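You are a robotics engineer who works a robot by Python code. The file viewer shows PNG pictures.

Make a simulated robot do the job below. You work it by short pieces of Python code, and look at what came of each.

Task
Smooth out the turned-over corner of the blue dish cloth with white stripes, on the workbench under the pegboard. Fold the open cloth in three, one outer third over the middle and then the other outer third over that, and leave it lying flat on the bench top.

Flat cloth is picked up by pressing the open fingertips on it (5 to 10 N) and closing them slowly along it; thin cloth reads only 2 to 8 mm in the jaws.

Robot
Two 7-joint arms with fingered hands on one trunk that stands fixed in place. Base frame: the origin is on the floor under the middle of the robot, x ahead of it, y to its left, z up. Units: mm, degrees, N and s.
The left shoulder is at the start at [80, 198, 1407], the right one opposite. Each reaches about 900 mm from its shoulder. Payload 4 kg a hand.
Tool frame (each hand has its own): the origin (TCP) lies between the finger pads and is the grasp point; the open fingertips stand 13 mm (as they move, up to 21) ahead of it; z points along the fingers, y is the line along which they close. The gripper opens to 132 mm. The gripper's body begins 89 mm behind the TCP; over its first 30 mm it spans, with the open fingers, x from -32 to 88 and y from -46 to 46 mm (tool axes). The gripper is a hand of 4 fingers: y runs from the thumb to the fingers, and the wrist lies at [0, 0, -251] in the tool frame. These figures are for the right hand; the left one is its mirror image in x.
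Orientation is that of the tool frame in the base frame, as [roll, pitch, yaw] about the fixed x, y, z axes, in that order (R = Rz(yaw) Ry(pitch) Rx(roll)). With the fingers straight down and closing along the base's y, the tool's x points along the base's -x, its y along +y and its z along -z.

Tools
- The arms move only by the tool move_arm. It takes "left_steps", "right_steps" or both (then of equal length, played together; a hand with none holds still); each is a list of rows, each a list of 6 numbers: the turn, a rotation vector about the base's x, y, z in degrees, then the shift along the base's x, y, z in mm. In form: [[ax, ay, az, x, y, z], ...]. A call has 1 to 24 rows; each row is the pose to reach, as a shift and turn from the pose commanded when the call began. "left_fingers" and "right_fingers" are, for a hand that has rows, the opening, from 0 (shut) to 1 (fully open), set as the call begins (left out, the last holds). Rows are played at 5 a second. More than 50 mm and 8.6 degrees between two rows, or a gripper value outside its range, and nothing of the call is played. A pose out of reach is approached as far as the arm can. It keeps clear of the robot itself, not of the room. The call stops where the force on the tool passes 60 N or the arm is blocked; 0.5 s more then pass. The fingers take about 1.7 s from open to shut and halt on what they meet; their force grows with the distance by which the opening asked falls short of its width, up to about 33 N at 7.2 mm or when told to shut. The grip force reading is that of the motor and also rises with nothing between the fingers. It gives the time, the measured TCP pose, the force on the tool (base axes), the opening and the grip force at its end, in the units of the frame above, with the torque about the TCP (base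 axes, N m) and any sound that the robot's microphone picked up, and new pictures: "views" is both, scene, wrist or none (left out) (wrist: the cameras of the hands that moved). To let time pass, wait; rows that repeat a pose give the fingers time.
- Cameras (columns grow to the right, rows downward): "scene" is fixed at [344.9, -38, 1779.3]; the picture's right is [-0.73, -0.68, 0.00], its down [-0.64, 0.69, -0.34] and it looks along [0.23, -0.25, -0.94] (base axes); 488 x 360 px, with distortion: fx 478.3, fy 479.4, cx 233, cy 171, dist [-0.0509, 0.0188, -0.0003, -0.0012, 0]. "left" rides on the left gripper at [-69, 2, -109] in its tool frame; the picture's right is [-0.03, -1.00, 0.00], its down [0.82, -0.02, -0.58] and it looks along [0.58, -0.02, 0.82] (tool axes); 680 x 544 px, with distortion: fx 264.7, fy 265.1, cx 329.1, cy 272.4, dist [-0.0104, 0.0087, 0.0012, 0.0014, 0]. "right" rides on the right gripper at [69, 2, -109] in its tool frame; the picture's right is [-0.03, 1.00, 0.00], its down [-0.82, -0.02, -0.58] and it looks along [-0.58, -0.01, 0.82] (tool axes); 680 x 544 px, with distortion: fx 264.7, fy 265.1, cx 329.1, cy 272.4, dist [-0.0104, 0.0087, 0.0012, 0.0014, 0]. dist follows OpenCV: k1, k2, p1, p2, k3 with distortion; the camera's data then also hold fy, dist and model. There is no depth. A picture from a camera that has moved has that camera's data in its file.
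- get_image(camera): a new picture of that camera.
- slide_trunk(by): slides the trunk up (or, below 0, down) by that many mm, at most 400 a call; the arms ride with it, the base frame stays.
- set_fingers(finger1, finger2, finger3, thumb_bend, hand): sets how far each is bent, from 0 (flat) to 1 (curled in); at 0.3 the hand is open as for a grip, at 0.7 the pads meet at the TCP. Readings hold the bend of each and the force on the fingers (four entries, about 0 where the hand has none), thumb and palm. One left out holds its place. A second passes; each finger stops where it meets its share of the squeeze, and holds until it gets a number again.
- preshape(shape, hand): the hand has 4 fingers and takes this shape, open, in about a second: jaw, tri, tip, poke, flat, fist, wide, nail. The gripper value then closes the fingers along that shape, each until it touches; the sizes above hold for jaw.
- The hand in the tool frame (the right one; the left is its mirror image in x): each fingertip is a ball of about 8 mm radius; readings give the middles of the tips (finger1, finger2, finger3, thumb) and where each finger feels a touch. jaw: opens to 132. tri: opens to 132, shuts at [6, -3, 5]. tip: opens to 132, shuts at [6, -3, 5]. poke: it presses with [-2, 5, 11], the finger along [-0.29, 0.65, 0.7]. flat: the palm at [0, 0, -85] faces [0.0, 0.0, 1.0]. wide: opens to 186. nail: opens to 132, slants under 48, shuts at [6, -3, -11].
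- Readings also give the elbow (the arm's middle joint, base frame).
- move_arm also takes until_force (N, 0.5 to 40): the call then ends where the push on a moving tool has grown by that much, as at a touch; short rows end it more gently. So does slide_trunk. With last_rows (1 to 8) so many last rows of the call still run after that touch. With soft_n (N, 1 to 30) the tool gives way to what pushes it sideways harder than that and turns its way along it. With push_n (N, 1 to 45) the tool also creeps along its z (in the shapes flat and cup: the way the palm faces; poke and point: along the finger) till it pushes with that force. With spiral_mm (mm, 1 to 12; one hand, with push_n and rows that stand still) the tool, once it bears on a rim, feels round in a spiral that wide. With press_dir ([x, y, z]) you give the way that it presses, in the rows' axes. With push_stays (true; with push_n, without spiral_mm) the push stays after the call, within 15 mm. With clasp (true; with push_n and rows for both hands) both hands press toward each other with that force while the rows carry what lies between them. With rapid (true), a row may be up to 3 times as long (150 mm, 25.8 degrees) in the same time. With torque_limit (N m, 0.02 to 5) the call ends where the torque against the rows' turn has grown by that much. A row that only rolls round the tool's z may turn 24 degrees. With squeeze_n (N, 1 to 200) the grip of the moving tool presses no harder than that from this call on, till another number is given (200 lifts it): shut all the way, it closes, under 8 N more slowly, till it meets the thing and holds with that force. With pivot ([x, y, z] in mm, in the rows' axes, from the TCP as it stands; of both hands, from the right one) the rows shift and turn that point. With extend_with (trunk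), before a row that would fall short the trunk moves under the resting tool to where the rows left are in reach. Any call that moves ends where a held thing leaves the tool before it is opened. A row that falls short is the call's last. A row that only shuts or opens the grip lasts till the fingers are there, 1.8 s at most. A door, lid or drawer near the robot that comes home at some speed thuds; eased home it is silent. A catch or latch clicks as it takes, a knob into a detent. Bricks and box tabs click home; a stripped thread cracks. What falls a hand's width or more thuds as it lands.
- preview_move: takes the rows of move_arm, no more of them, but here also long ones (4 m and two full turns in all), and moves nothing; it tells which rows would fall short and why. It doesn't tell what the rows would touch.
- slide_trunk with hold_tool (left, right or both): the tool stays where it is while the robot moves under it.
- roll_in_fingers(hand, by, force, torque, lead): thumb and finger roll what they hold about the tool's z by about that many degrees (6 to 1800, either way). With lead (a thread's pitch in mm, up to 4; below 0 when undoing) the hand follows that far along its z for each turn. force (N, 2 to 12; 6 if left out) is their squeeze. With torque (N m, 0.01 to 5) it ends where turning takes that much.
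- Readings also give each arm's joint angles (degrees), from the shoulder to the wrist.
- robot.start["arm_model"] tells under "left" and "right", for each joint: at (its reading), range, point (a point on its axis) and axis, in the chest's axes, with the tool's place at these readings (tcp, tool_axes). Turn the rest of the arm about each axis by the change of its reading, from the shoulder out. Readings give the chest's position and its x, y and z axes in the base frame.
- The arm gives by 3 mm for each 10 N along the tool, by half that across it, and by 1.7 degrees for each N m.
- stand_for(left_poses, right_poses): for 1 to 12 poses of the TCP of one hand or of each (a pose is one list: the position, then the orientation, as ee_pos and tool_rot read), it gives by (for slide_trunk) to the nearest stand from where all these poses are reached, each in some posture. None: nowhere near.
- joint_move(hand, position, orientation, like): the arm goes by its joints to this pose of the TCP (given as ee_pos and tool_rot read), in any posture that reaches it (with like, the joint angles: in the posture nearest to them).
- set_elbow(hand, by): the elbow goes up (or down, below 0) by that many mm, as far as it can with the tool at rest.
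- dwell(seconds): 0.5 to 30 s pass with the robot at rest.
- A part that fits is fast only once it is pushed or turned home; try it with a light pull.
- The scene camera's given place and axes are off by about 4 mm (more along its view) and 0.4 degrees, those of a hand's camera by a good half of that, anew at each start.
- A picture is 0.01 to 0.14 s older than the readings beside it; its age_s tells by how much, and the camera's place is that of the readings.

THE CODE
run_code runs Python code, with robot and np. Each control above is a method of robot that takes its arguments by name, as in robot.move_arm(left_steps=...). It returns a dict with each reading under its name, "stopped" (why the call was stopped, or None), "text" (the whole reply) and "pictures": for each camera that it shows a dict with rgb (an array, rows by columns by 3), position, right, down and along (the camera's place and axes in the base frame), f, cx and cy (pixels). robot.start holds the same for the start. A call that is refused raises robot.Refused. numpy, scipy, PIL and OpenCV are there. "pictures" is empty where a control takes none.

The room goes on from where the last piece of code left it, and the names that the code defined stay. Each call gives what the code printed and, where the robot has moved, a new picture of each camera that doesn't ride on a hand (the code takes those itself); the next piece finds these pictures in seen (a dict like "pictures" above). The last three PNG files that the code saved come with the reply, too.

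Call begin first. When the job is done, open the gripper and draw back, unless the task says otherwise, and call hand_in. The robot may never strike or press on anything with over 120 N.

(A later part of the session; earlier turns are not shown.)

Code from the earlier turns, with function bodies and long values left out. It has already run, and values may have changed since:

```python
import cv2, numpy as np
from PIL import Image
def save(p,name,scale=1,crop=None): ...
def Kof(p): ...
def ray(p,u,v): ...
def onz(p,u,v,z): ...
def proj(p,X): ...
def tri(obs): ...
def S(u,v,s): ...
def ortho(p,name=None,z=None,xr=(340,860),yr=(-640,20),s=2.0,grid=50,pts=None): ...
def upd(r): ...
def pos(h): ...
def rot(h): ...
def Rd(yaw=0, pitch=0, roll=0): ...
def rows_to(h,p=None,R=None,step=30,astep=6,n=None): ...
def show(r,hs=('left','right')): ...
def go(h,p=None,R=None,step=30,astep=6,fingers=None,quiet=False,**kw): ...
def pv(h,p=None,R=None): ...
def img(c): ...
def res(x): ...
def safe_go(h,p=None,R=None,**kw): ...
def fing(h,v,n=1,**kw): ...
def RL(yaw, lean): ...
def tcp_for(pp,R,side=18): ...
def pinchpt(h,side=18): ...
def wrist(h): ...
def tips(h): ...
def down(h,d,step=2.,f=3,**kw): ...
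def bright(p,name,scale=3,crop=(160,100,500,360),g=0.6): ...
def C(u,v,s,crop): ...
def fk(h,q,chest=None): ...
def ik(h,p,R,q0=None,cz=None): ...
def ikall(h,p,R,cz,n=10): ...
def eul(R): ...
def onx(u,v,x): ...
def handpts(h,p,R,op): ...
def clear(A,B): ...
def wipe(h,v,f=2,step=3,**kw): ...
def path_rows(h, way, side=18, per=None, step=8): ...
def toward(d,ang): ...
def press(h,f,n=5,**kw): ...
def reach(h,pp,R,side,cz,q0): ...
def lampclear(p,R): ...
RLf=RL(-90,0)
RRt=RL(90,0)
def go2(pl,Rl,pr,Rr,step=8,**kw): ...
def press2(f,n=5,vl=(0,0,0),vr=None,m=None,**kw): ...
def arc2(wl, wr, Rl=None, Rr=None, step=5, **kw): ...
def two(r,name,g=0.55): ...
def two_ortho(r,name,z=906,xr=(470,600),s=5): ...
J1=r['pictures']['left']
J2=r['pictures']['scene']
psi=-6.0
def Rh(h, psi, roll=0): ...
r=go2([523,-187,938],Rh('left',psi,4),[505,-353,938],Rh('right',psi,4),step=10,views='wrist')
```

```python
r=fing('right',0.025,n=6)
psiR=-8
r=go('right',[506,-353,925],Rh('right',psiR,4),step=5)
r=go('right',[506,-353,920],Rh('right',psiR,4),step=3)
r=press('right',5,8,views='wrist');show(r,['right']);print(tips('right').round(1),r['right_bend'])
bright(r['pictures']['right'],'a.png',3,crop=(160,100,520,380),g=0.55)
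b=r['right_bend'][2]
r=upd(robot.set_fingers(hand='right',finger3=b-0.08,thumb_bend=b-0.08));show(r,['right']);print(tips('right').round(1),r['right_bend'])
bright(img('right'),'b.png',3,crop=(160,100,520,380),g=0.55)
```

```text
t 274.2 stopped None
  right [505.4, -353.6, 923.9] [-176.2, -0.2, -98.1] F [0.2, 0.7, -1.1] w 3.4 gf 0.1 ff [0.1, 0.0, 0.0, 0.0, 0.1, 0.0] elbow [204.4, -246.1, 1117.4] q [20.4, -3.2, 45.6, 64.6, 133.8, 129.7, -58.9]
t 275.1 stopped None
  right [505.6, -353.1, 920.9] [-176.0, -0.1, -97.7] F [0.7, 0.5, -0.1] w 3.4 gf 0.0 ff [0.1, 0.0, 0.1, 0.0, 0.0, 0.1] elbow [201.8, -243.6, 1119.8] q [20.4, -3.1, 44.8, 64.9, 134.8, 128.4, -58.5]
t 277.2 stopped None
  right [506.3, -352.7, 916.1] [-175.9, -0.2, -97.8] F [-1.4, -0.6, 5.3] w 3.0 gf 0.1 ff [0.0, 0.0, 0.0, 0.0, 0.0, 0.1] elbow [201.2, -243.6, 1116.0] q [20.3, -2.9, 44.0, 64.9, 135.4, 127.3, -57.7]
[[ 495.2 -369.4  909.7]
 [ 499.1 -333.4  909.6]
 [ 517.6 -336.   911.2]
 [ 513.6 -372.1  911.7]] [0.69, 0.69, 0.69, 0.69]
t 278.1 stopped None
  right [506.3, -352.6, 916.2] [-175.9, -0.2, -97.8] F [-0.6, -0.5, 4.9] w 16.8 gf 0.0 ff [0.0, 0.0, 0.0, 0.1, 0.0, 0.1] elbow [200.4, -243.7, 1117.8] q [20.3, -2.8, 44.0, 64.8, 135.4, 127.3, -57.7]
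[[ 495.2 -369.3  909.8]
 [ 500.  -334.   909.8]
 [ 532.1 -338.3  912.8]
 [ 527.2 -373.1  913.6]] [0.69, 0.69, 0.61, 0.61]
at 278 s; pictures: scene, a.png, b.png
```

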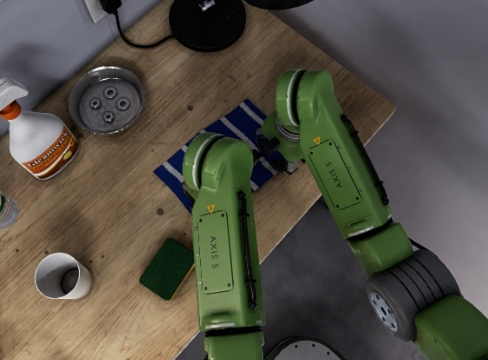

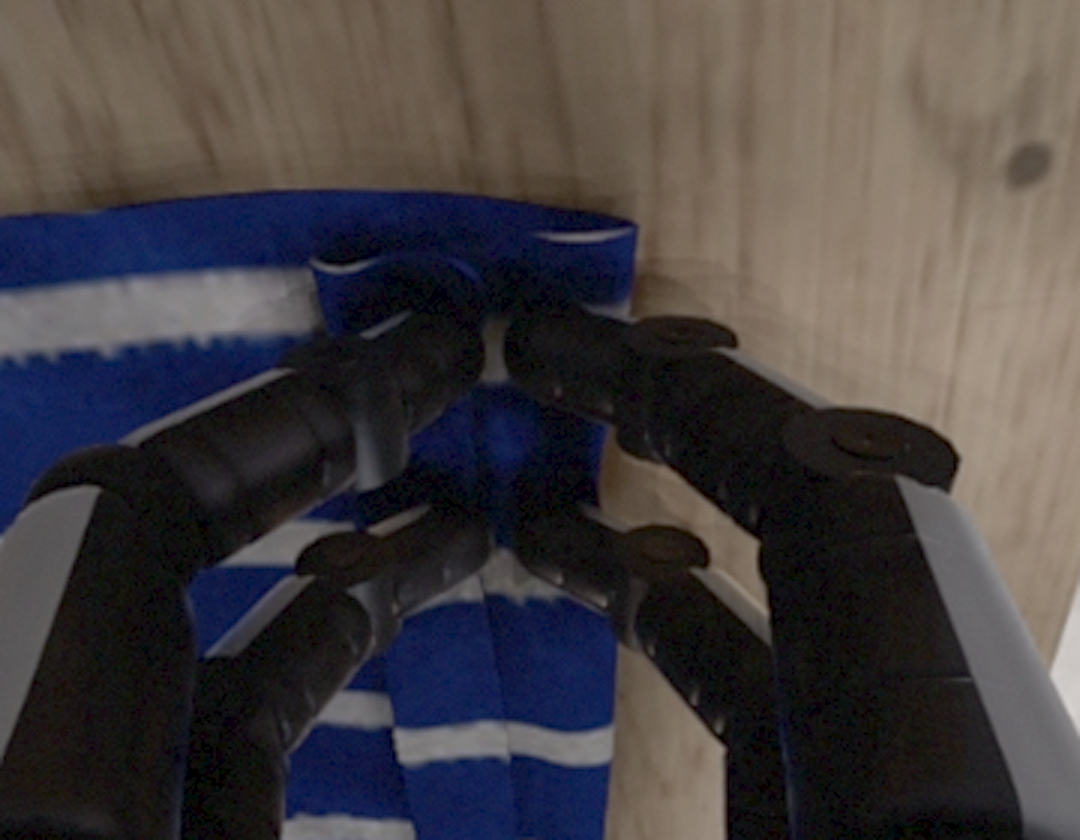

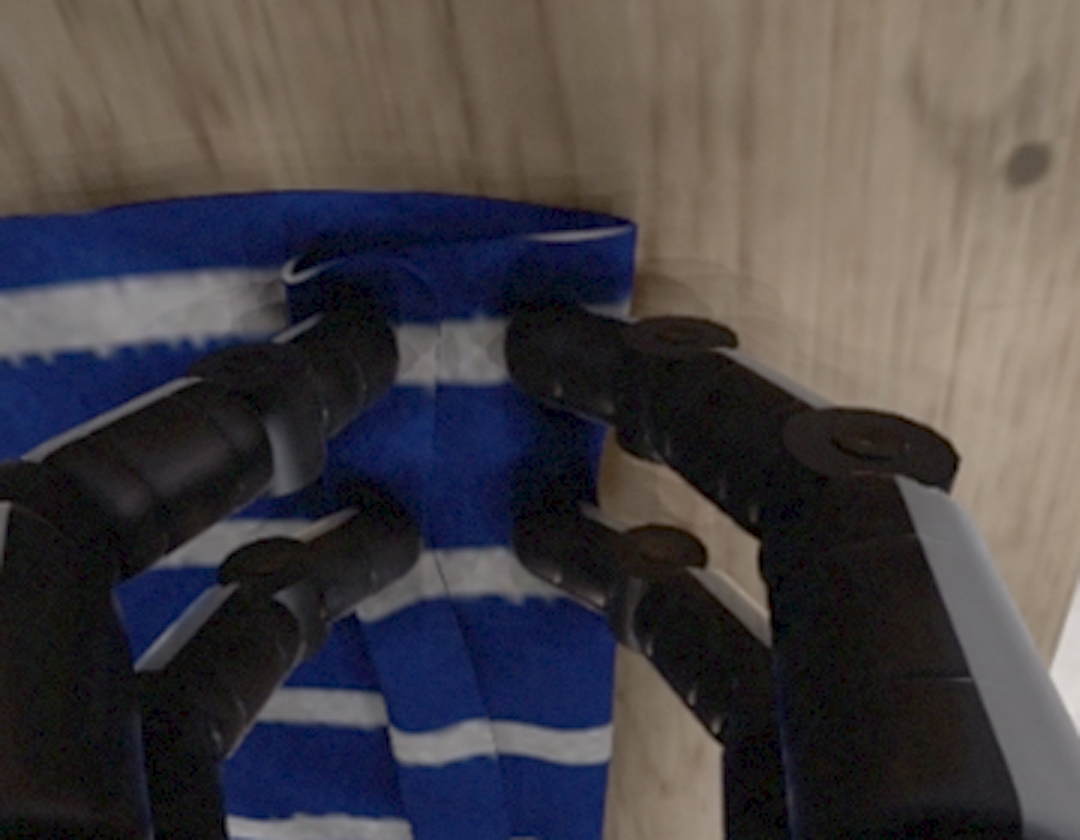

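```python
FAR={'left':('finger1','finger2'),'right':('finger3','thumb_bend')}
def farset(h,b): return upd(robot.set_fingers(hand=h,**{k:float(b) for k in FAR[h]}))
def look2(name,g=0.55,crop=(160,120,500,400),s=2.2):
    a=img('left');b=img('right')
    im=np.hstack([a['rgb'][crop[1]-70:crop[3]-20,crop[0]:crop[2]],b['rgb'][crop[1]:crop[3]+50,crop[0]:crop[2]]])
    im=cv2.resize(im,None,fx=s,fy=s,interpolation=cv2.INTER_CUBIC)
    Image.fromarray((255*(im/255.)**g).astype(np.uint8)).save(name)
    return {'pictures':{'left':a,'right':b}}
r=fing('left',0.025,n=6)
psiL=-3
r=go('left',[524.5,-187,925],Rh('left',psiL,3),step=5)
r=go('left',[524.5,-187,920],Rh('left',psiL,3),step=3)
r=press('left',5,8);show(r);print(tips('left').round(1),r['left_bend'])
look2('a.png')
r=farset('left',0.61);show(r);print(tips('left').round(1),r['left_bend'])
look2('b.png')
```

```text
t 282.2 stopped None
  left [522.5, -186.8, 924.8] [177.0, 0.2, 86.7] F [-0.2, -0.4, -0.2] w 3.5 gf 0.0 ff [0.0, 0.0, 0.0, 0.0, 0.0, 0.0] elbow [280.7, 21.5, 1226.7] q [-41.7, 36.5, 31.6, 19.6, 30.4, -102.7, 70.5]
t 282.8 stopped None
  left [524.7, -186.9, 919.8] [177.2, 0.2, 87.2] F [-0.2, 0.8, -0.4] w 3.5 gf 0.0 ff [0.1, 0.1, 0.0, 0.0, 0.0, 0.1] elbow [285.7, 17.2, 1224.1] q [-41.6, 38.2, 29.3, 18.9, 29.7, -101.2, 70.3]
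t 284.8 stopped None
  left [524.5, -187.2, 916.6] [177.1, 0.3, 87.2] F [-0.3, 0.2, 5.8] w 2.2 gf 0.1 ff [0.0, 0.1, 0.0, 0.0, 0.1, 0.1] elbow [284.5, 15.7, 1227.5] q [-41.6, 38.9, 28.1, 18.8, 29.2, -100.1, 69.7]
  right [506.0, -352.5, 916.2] [-175.8, -0.3, -97.7] F [0.7, -0.9, 5.1] w 16.8 gf 0.0 ff [0.0, 0.1, 0.0, 0.1, 0.0, 0.0] elbow [201.3, -244.6, 1121.6] q [20.3, -2.8, 43.9, 64.8, 135.5, 127.2, -57.6]
[[ 533.4 -205.9  912.6]
 [ 534.2 -169.4  911.8]
 [ 517.4 -168.6  911.3]
 [ 514.9 -204.6  910.2]] [0.69, 0.69, 0.69, 0.7]
t 285.7 stopped None
  left [524.4, -187.2, 916.3] [177.1, 0.3, 87.2] F [0.1, 1.6, 5.5] w 17.0 gf 0.0 ff [0.0, 0.1, 0.0, 0.0, 0.0, 0.0] elbow [284.5, 15.7, 1227.5] q [-41.6, 39.0, 28.0, 18.8, 29.2, -100.1, 69.8]
  right [506.1, -352.5, 916.2] [-175.8, -0.2, -97.8] F [-0.2, -1.0, 4.0] w 16.8 gf 0.0 ff [0.0, 0.0, 0.0, 0.0, 0.0, 0.1] elbow [201.3, -244.6, 1121.6] q [20.3, -2.8, 43.9, 64.8, 135.5, 127.2, -57.7]
[[ 546.3 -206.3  912.2]
 [ 547.6 -169.9  912.7]
 [ 517.3 -168.6  911. ]
 [ 514.2 -204.9  909.3]] [0.61, 0.62, 0.69, 0.69]
at 286 s; pictures: scene, a.png, b.png
```

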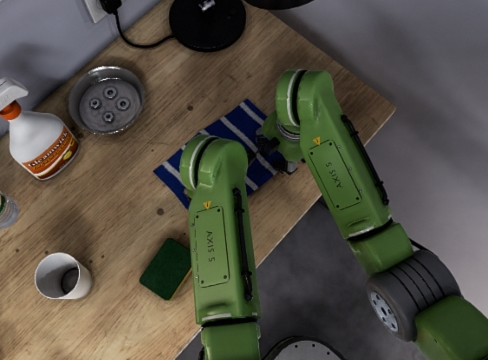

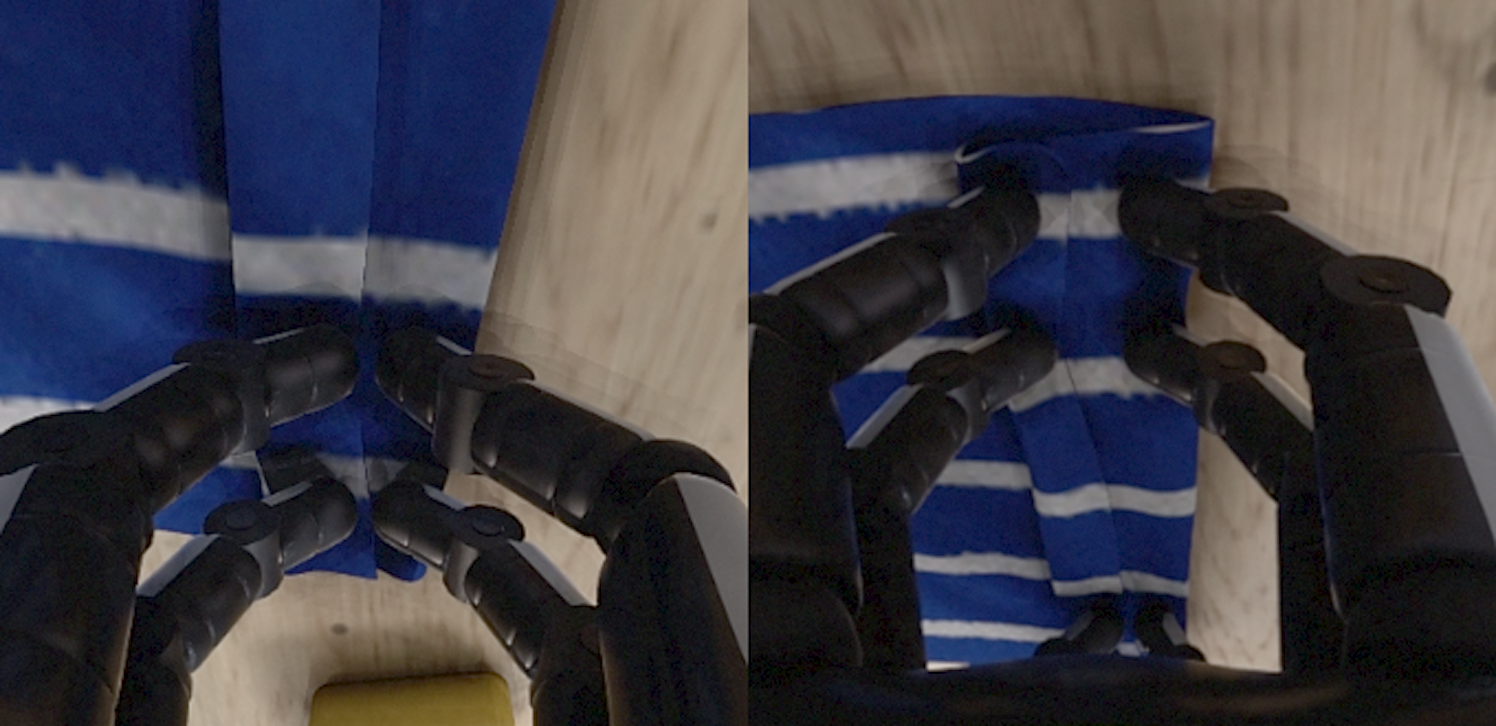

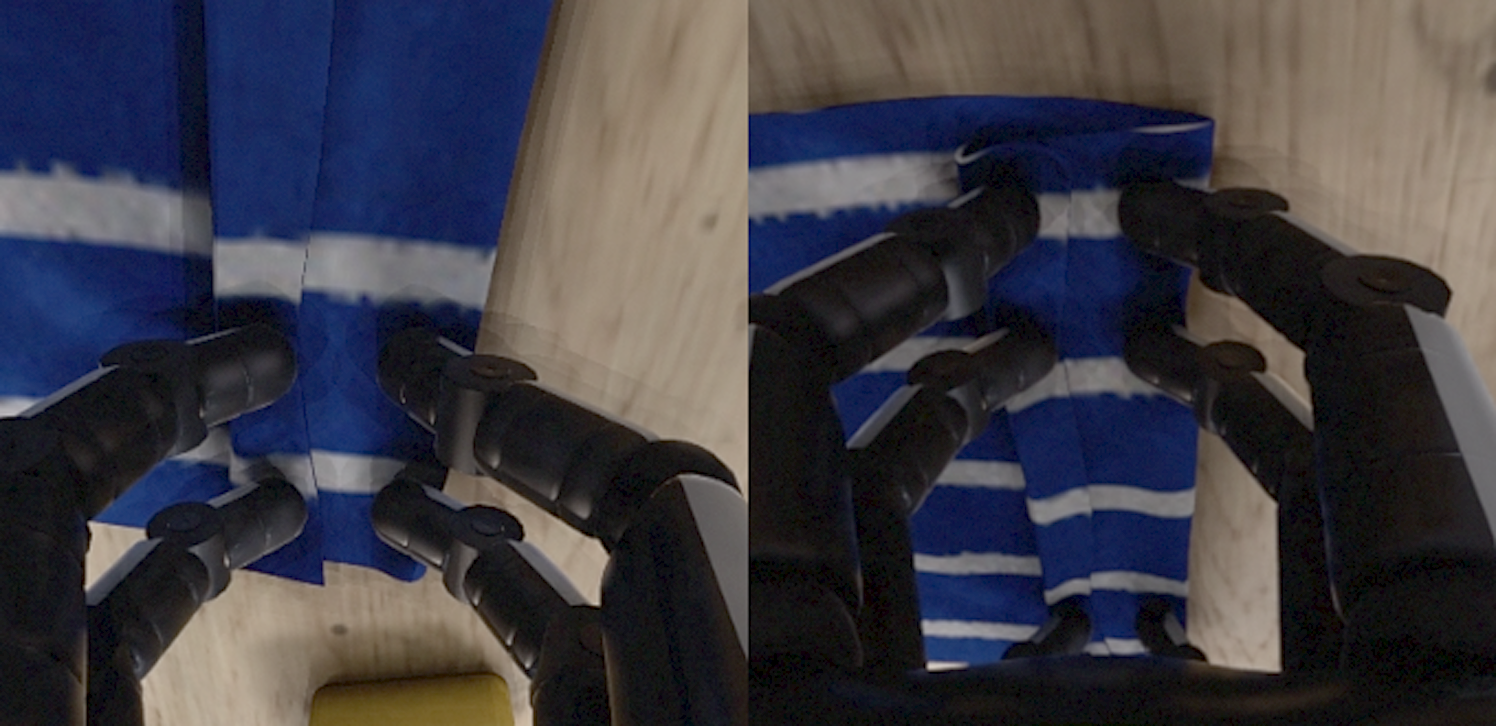

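```python
def retilt(Rl,Rr,f=5,n=4):
    st={}
    for h,R in(('left',Rl),('right',Rr)):
        rv=(R*rot(h).inv()).as_rotvec(degrees=True)
        st[h+'_steps']=[[float(v) for v in np.r_[rv*min(1,(i+1)/2),0,0,0]] for i in range(n)]
    return upd(robot.move_arm(**st,push_n=f,press_dir=[0,0,-1]))
r=retilt(Rh('left',psiL,2),Rh('right',psiR,2));show(r)
r=farset('left',0.54);r=farset('right',0.54);show(r);print(tips('left').round(1),tips('right').round(1))
look2('a.png')
r=retilt(Rh('left',psiL,1.4),Rh('right',psiR,1.3));show(r)
r=farset('left',0.48);r=farset('right',0.48);show(r);print(tips('left').round(1),tips('right').round(1))
look2('b.png')
```

```text
t 286.7 stopped None
  left [524.9, -187.5, 916.3] [177.5, -0.2, 87.2] F [-0.9, 0.0, 5.3] w 17.2 gf 0.2 ff [0.0, 0.1, 0.1, 0.1, 0.0, 0.1] elbow [288.3, 12.9, 1229.3] q [-41.6, 40.8, 26.4, 17.8, 29.1, -100.0, 69.8]
  right [506.4, -352.6, 916.1] [-177.5, 0.3, -97.9] F [0.9, -0.1, 3.1] w 16.6 gf 0.0 ff [0.0, 0.0, 0.0, 0.0, 0.0, 0.0] elbow [208.6, -245.3, 1123.1] q [20.4, -1.2, 44.0, 62.4, 134.4, 129.1, -58.8]
t 288.5 stopped None
  left [524.9, -187.6, 916.3] [177.5, -0.2, 87.2] F [-1.1, -0.1, 6.0] w 28.9 gf 0.0 ff [0.1, 0.0, 0.0, 0.1, 0.0, 0.1] elbow [288.3, 12.9, 1229.3] q [-41.6, 40.8, 26.4, 17.8, 29.1, -100.0, 69.8]
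  right [506.4, -352.6, 916.1] [-177.5, 0.3, -97.9] F [0.3, -0.5, 3.7] w 28.2 gf 0.0 ff [0.0, 0.1, 0.0, 0.1, 0.1, 0.0] elbow [208.8, -245.7, 1122.2] q [20.4, -1.2, 44.1, 62.4, 134.3, 129.2, -58.9]
[[ 558.8 -207.4  912.3]
 [ 559.  -171.7  912.7]
 [ 517.7 -168.9  911.2]
 [ 514.6 -205.2  909.2]] [[ 495.1 -369.2  909.8]
 [ 500.  -333.9  910.1]
 [ 543.2 -340.2  912.9]
 [ 537.4 -375.   912. ]]
t 289.5 stopped None
  left [525.2, -188.6, 916.5] [178.7, -0.1, 86.8] F [-0.6, 1.4, 6.3] w 29.0 gf 0.1 ff [0.0, 0.0, 0.1, 0.0, 0.1, 0.0] elbow [292.9, 9.5, 1238.1] q [-41.3, 43.6, 23.8, 16.4, 29.7, -99.7, 68.8]
  right [506.5, -352.5, 915.8] [-179.1, 0.1, -98.1] F [-0.4, -0.4, 4.4] w 28.4 gf 0.2 ff [0.0, 0.0, 0.1, 0.0, 0.1, 0.0] elbow [213.3, -244.7, 1126.8] q [20.0, 0.1, 44.0, 60.5, 132.9, 130.5, -59.1]
t 291.3 stopped None
  left [525.0, -188.6, 916.3] [178.9, -0.1, 86.8] F [-0.3, 1.8, 4.8] w 38.5 gf 0.1 ff [0.0, 0.1, 0.0, 0.0, 0.1, 0.0] elbow [292.9, 9.5, 1238.1] q [-41.2, 43.7, 23.7, 16.3, 29.9, -99.8, 68.7]
  right [506.6, -352.5, 915.8] [-179.1, 0.0, -98.1] F [0.3, -0.6, 4.7] w 38.3 gf 0.0 ff [0.0, 0.0, 0.1, 0.1, 0.1, 0.0] elbow [213.3, -244.7, 1126.8] q [20.0, 0.1, 44.1, 60.5, 132.9, 130.5, -59.1]
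[[ 567.7 -209.6  912.7]
 [ 569.9 -173.   912.3]
 [ 517.8 -169.9  911.4]
 [ 514.4 -206.1  909.5]] [[ 495.  -369.   909.9]
 [ 500.1 -333.8  910. ]
 [ 552.7 -340.7  911.5]
 [ 547.6 -376.4  911.5]]
at 291 s; pictures: scene, a.png, b.png
```

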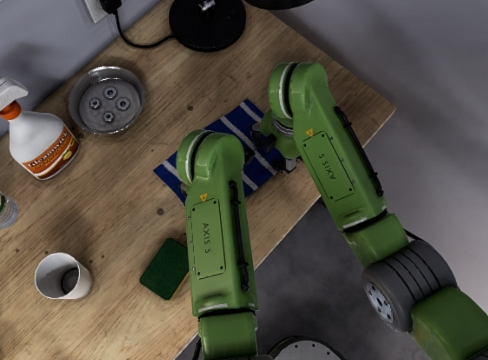

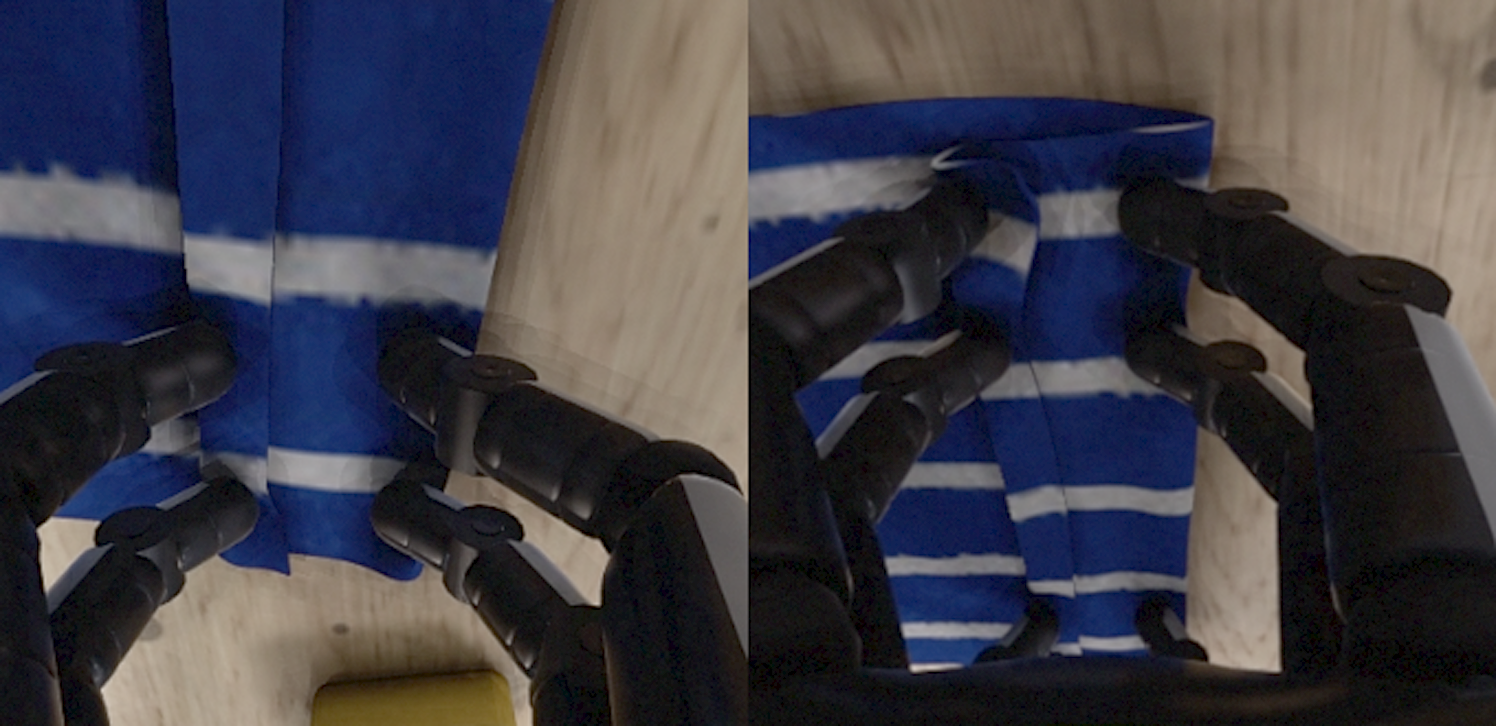

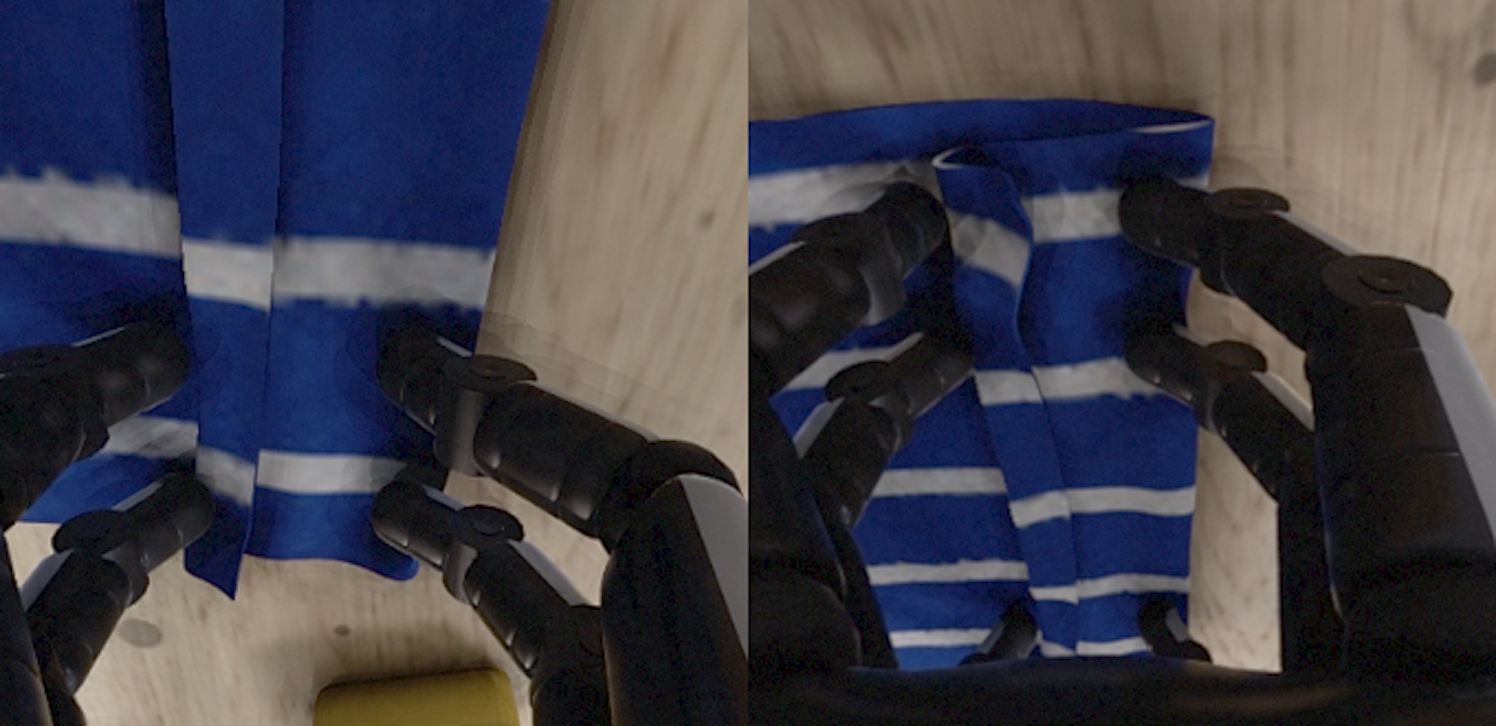

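```python
K1={'left':img('left'),'right':img('right')}
r=go2(pos('left')+[0,0,22],rot('left'),pos('right')+[0,0,22],rot('right'),step=5);show(r)
r=go2([530,-190,945],Rh('left',-4,0),[512,-352,945],Rh('right',-7,0),step=8,left_fingers=0.6,right_fingers=0.6,views='wrist');show(r)
print(lampclear(pos('right'),rot('right')))
two_ortho(r,'a.png',xr=(470,590));two(r,'b.png')
K2=r['pictures']
r=safe_go('left',[535,-235,985],RL(-94,30),views='wrist') if False else None
```

```text
t 292.5 stopped stopped in row 4 (left hand): the held thing left the tool; the commanded pose is now the measured one
  left [526.5, -188.8, 923.8] [178.9, -0.1, 86.7] F [-0.2, 0.2, 1.0] w 39.0 gf 0.1 ff [0.0, 0.1, 0.0, 0.0, 0.0, 0.0] elbow [292.5, 11.6, 1238.2] q [-41.2, 41.6, 27.5, 16.4, 30.9, -102.1, 69.8]
  right [504.6, -352.3, 922.7] [-179.3, 0.1, -98.2] F [0.3, 0.1, 0.5] w 39.8 gf 0.1 ff [0.1, 0.1, 0.1, 0.0, 0.0, 0.0] elbow [212.6, -247.2, 1126.4] q [20.1, -0.8, 45.9, 60.7, 131.4, 132.7, -60.7]
t 293.7 stopped None
  left [528.9, -188.6, 946.9] [179.7, -0.3, 86.2] F [0.4, -0.8, -0.2] w 78.1 gf 0.1 ff [0.0, 0.0, 0.0, 0.1, 0.0, 0.1] elbow [295.1, 11.5, 1246.3] q [-40.9, 42.5, 29.9, 15.0, 33.0, -105.5, 70.4]
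  right [510.8, -353.0, 946.8] [-179.8, -0.1, -96.9] F [-1.2, -0.9, -0.3] w 78.3 gf 0.0 ff [0.1, 0.1, 0.0, 0.0, 0.0, 0.0] elbow [225.5, -250.4, 1140.5] q [19.7, 0.3, 49.3, 58.3, 128.0, 137.2, -64.8]
42
at 294 s; pictures: scene, a.png, b.png
```

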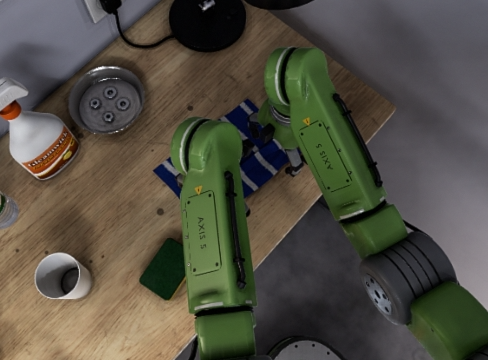

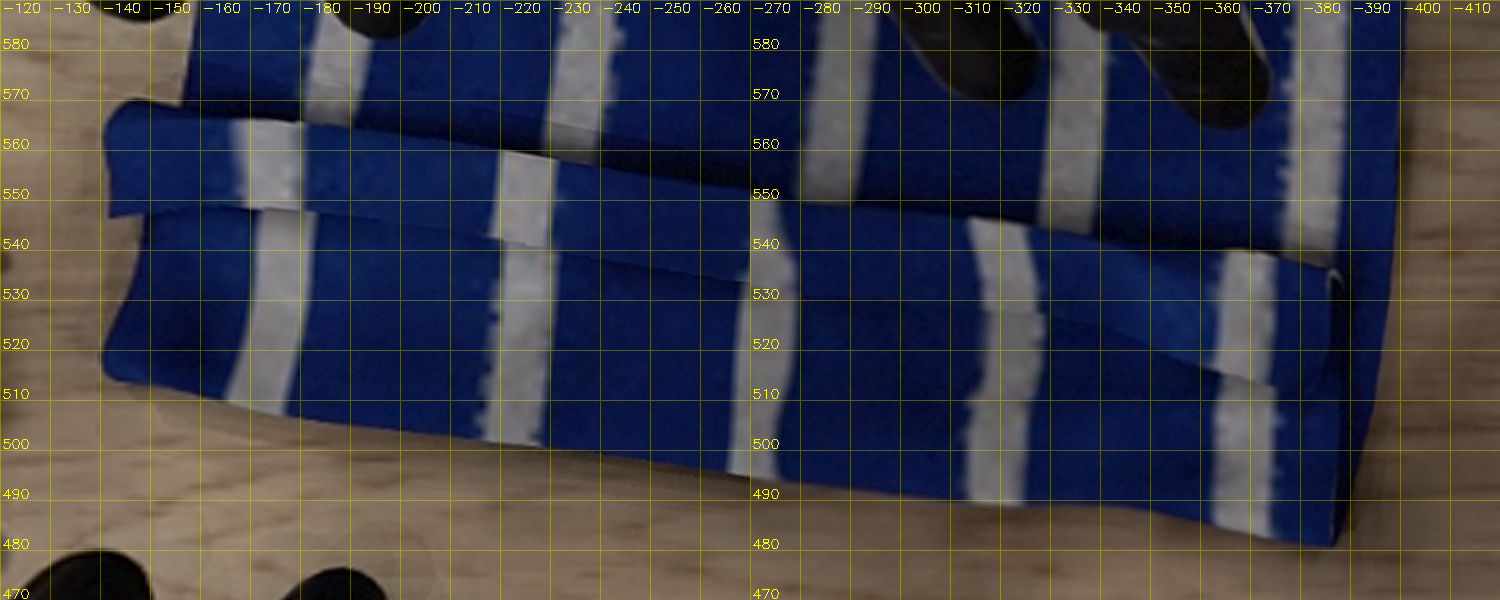

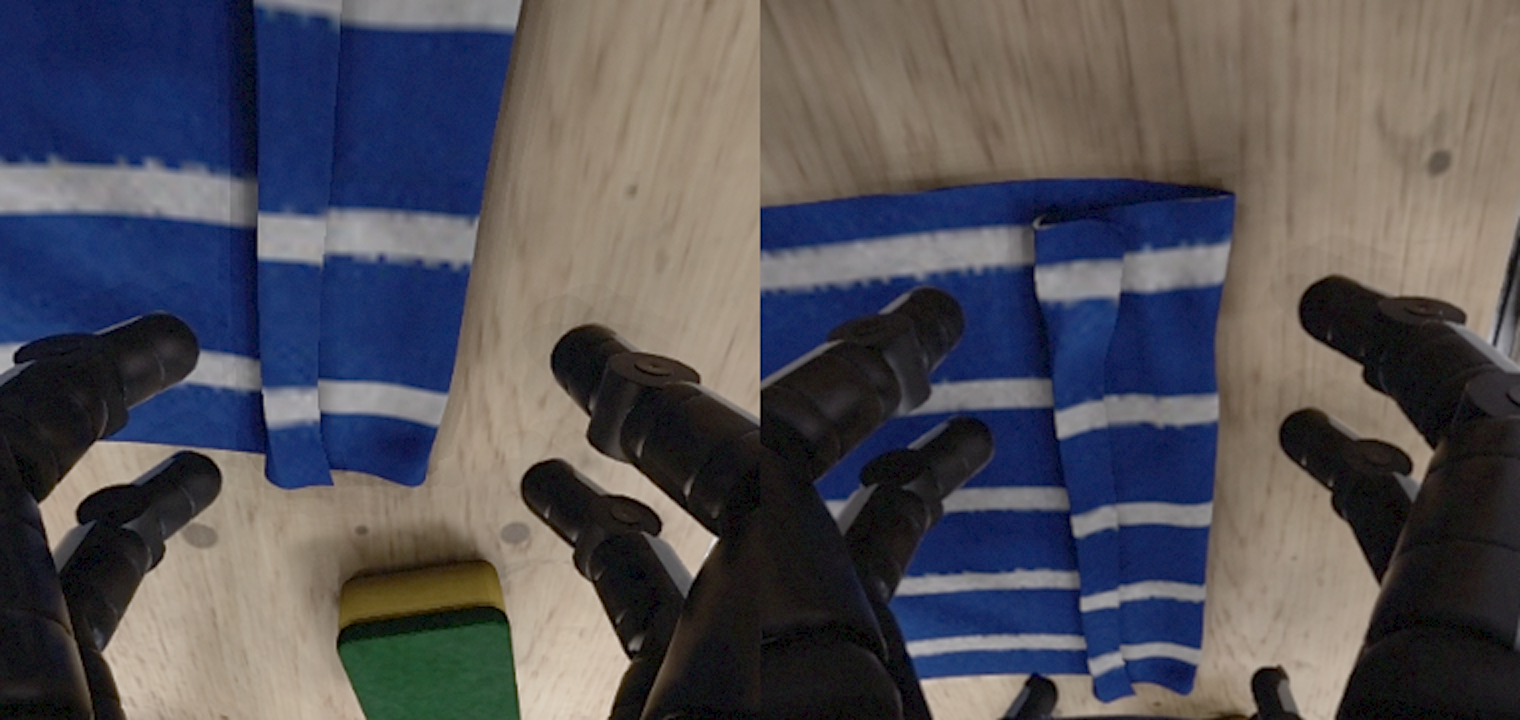

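```python
def lift2(dz,extra=(0,0)):
    tl=pos('left')+[extra[0],extra[1],dz];tr=pos('right')+[extra[0],extra[1],dz];Rl,Rr=rot('left'),rot('right')
    for k in range(3):
        r=go2(tl,Rl,tr,Rr,step=5)
        if not r['stopped']: break
        print('lift:',r['stopped'])
    return r
def setdown2(pl,psl,pr,psr,tilt=3,f=5):
    upd(robot.move_arm(left_steps=[[0]*6]*6,right_steps=[[0]*6]*6,left_fingers=0.025,right_fingers=0.025))
    go2([*pl,928],Rh('left',psl,tilt),[*pr,928],Rh('right',psr,tilt),step=6)
    go2([*pl,921],Rh('left',psl,tilt),[*pr,921],Rh('right',psr,tilt),step=3)
    r=press2(f,8);show(r);print(tips('left').round(1),tips('right').round(1))
psiL,psiR=-6.5,-15
setdown2([539.5,-187],psiL,[513.5,-352],psiR,tilt=2.5)
look2('a.png')
r=farset('left',0.63);r=farset('right',0.63)
look2('b.png')
r=retilt(Rh('left',psiL,1.6),Rh('right',psiR,1.6))
r=farset('left',0.57);r=farset('right',0.57);show(r);print(tips('left').round(1),tips('right').round(1))
look2('c.png');
```

```text
t 302.4 stopped None
  left [540.3, -188.2, 916.5] [177.4, 0.2, 83.7] F [0.0, 1.2, 5.0] w 1.8 gf 0.0 ff [0.0, 0.1, 0.0, 0.0, 0.0, 0.0] elbow [299.7, 9.8, 1240.9] q [-40.5, 45.6, 21.3, 16.5, 28.2, -97.2, 63.9]
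  right [514.2, -352.3, 916.3] [-177.4, -0.4, -104.8] F [0.2, -1.7, 5.8] w 3.4 gf 0.0 ff [0.1, 0.1, 0.1, 0.1, 0.0, 0.0] elbow [215.5, -242.9, 1120.6] q [19.4, 0.9, 41.8, 62.5, 133.7, 128.5, -50.7]
[[ 547.8 -207.7  910.6]
 [ 551.  -171.2  912.2]
 [ 533.3 -169.3  911.3]
 [ 529.5 -204.2  909.9]] [[ 500.4 -367.4  911.1]
 [ 509.9 -332.8  911. ]
 [ 528.9 -337.6  911.4]
 [ 518.5 -372.4  912.2]]
t 307.4 stopped None
  left [539.0, -187.0, 915.6] [178.2, 0.1, 83.2] F [0.0, -0.2, 4.5] w 24.4 gf 0.0 ff [0.1, 0.0, 0.0, 0.0, 0.0, 0.0] elbow [301.6, 8.0, 1245.3] q [-40.3, 47.9, 19.0, 15.5, 28.6, -96.9, 63.1]
  right [514.2, -352.6, 915.9] [-178.3, 0.0, -105.3] F [0.1, 0.1, 3.5] w 23.3 gf 0.1 ff [0.0, 0.0, 0.0, 0.0, 0.0, 0.0] elbow [220.2, -245.9, 1125.0] q [19.6, 1.9, 41.7, 61.2, 133.4, 129.4, -51.0]
[[ 568.3 -207.6  910.3]
 [ 572.2 -172.9  911.8]
 [ 532.  -168.1  910.6]
 [ 528.  -204.1  910. ]] [[ 500.2 -367.5  910.7]
 [ 510.  -333.   910.8]
 [ 548.  -343.   911.6]
 [ 537.5 -377.8  911.9]]
at 307 s; pictures: scene, a.png, b.png, c.png
```

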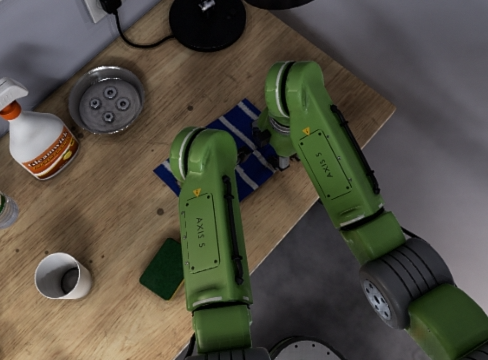

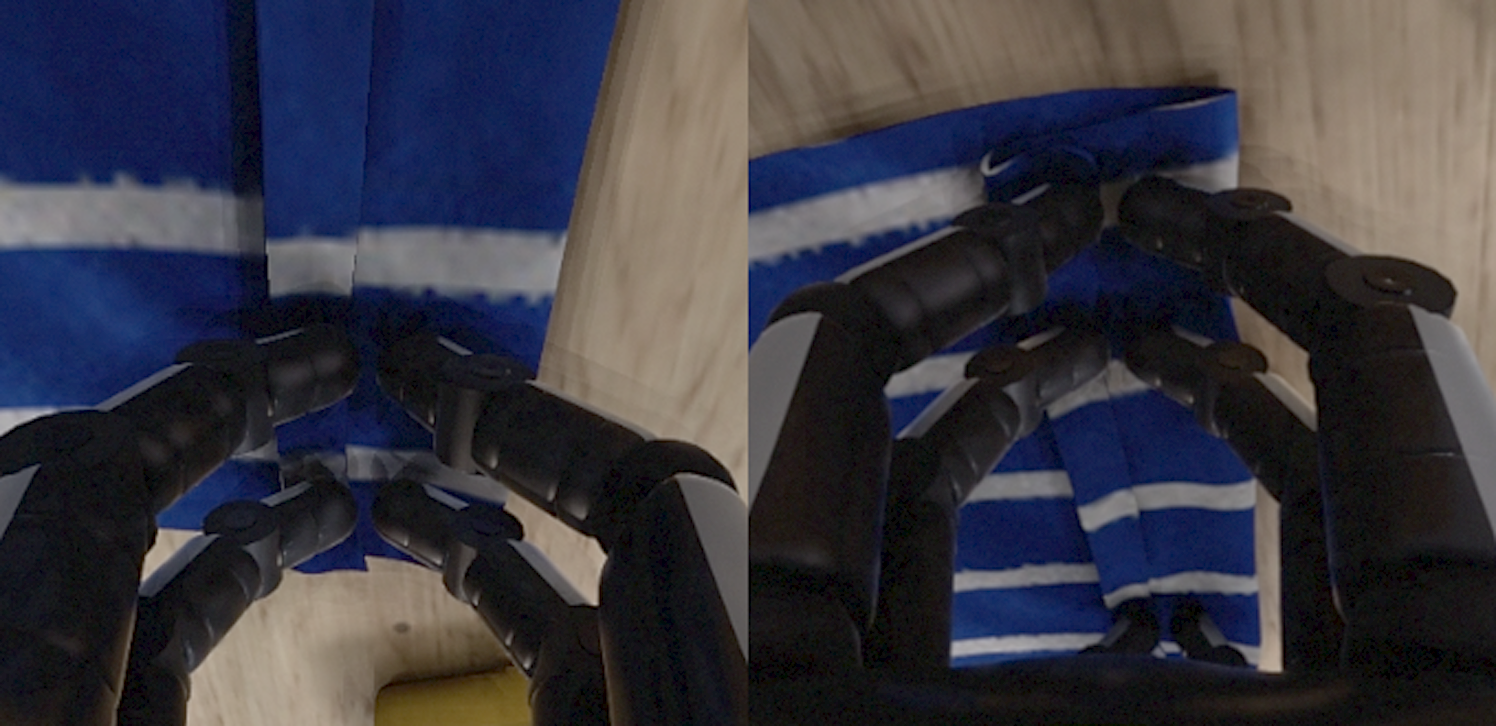

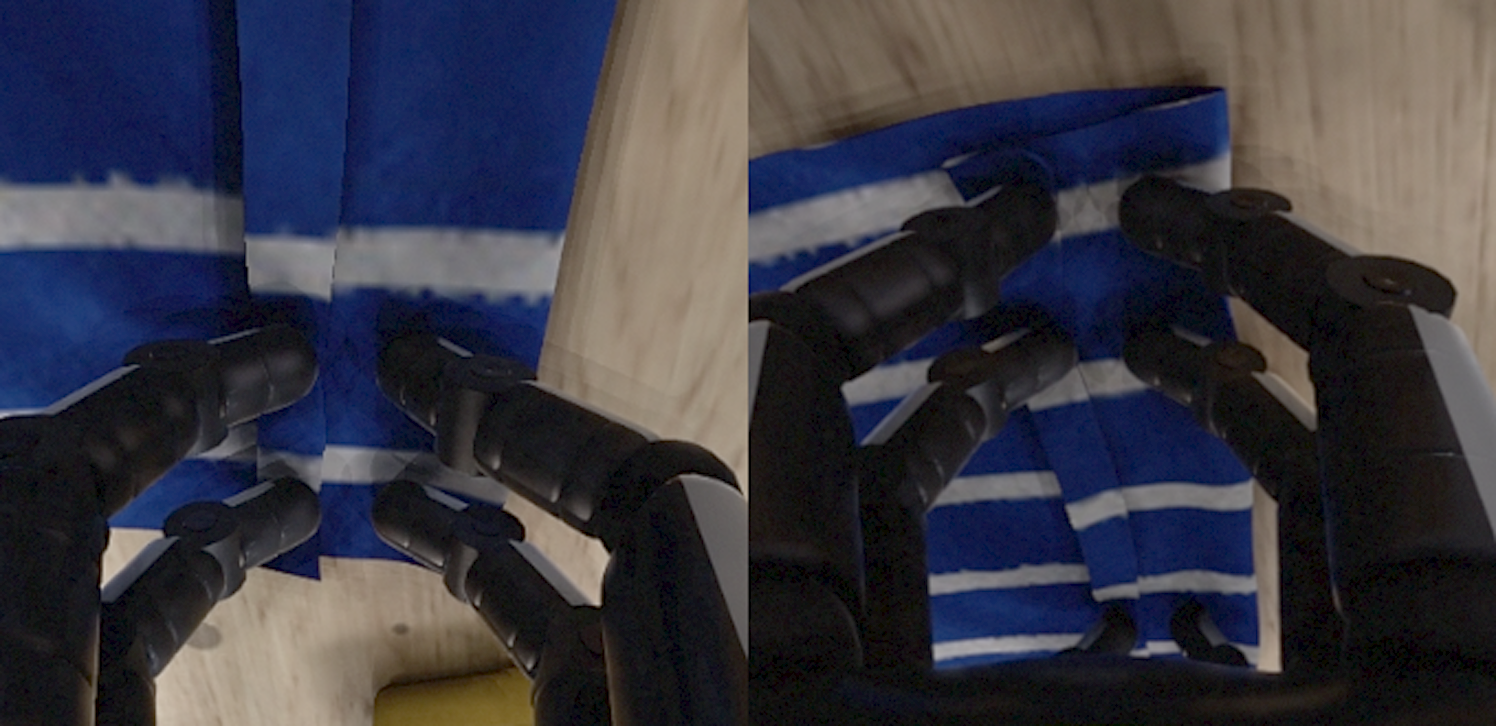

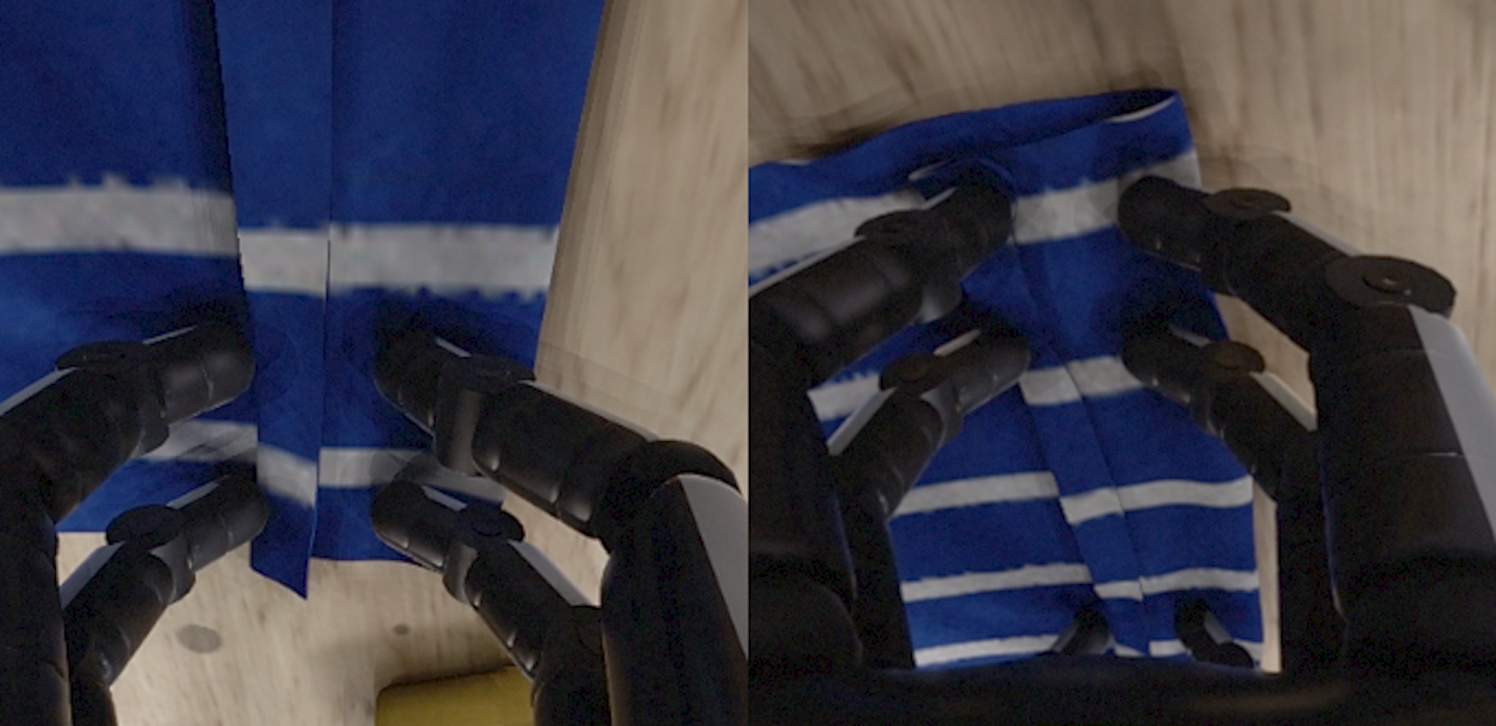

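```python
def retilt1(h,R,f=5,n=4,v=(0,0,0)):
    rv=(R*rot(h).inv()).as_rotvec(degrees=True)
    return upd(robot.move_arm(**{h+'_steps':[[float(x) for x in np.r_[rv,v]*min(1,(i+1)/2)] for i in range(n)]},push_n=f,press_dir=[0,0,-1]))
bright(img('left'),'a.png',5,crop=(200,150,440,350),g=0.5)
r=retilt1('left',Rh('left',psiL,-1.5),4);show(r,['left']);print(tips('left').round(1))
bright(img('left'),'b.png',5,crop=(200,150,440,350),g=0.5)
```

```text
t 308.4 stopped None
  left [540.4, -188.6, 915.3] [-178.8, 0.1, 83.8] F [0.6, -0.7, 5.1] w 24.7 gf 0.0 ff [0.1, 0.0, 0.0, 0.0, 0.0, 0.0] elbow [319.6, -1.2, 1263.7] q [-39.7, 58.6, 7.0, 12.7, 29.1, -94.7, 61.7]
[[ 568.5 -209.8  909.6]
 [ 573.2 -174.2  909.8]
 [ 532.6 -170.1  910.8]
 [ 528.8 -205.4  910.4]]
at 308 s; pictures: scene, a.png, b.png
```

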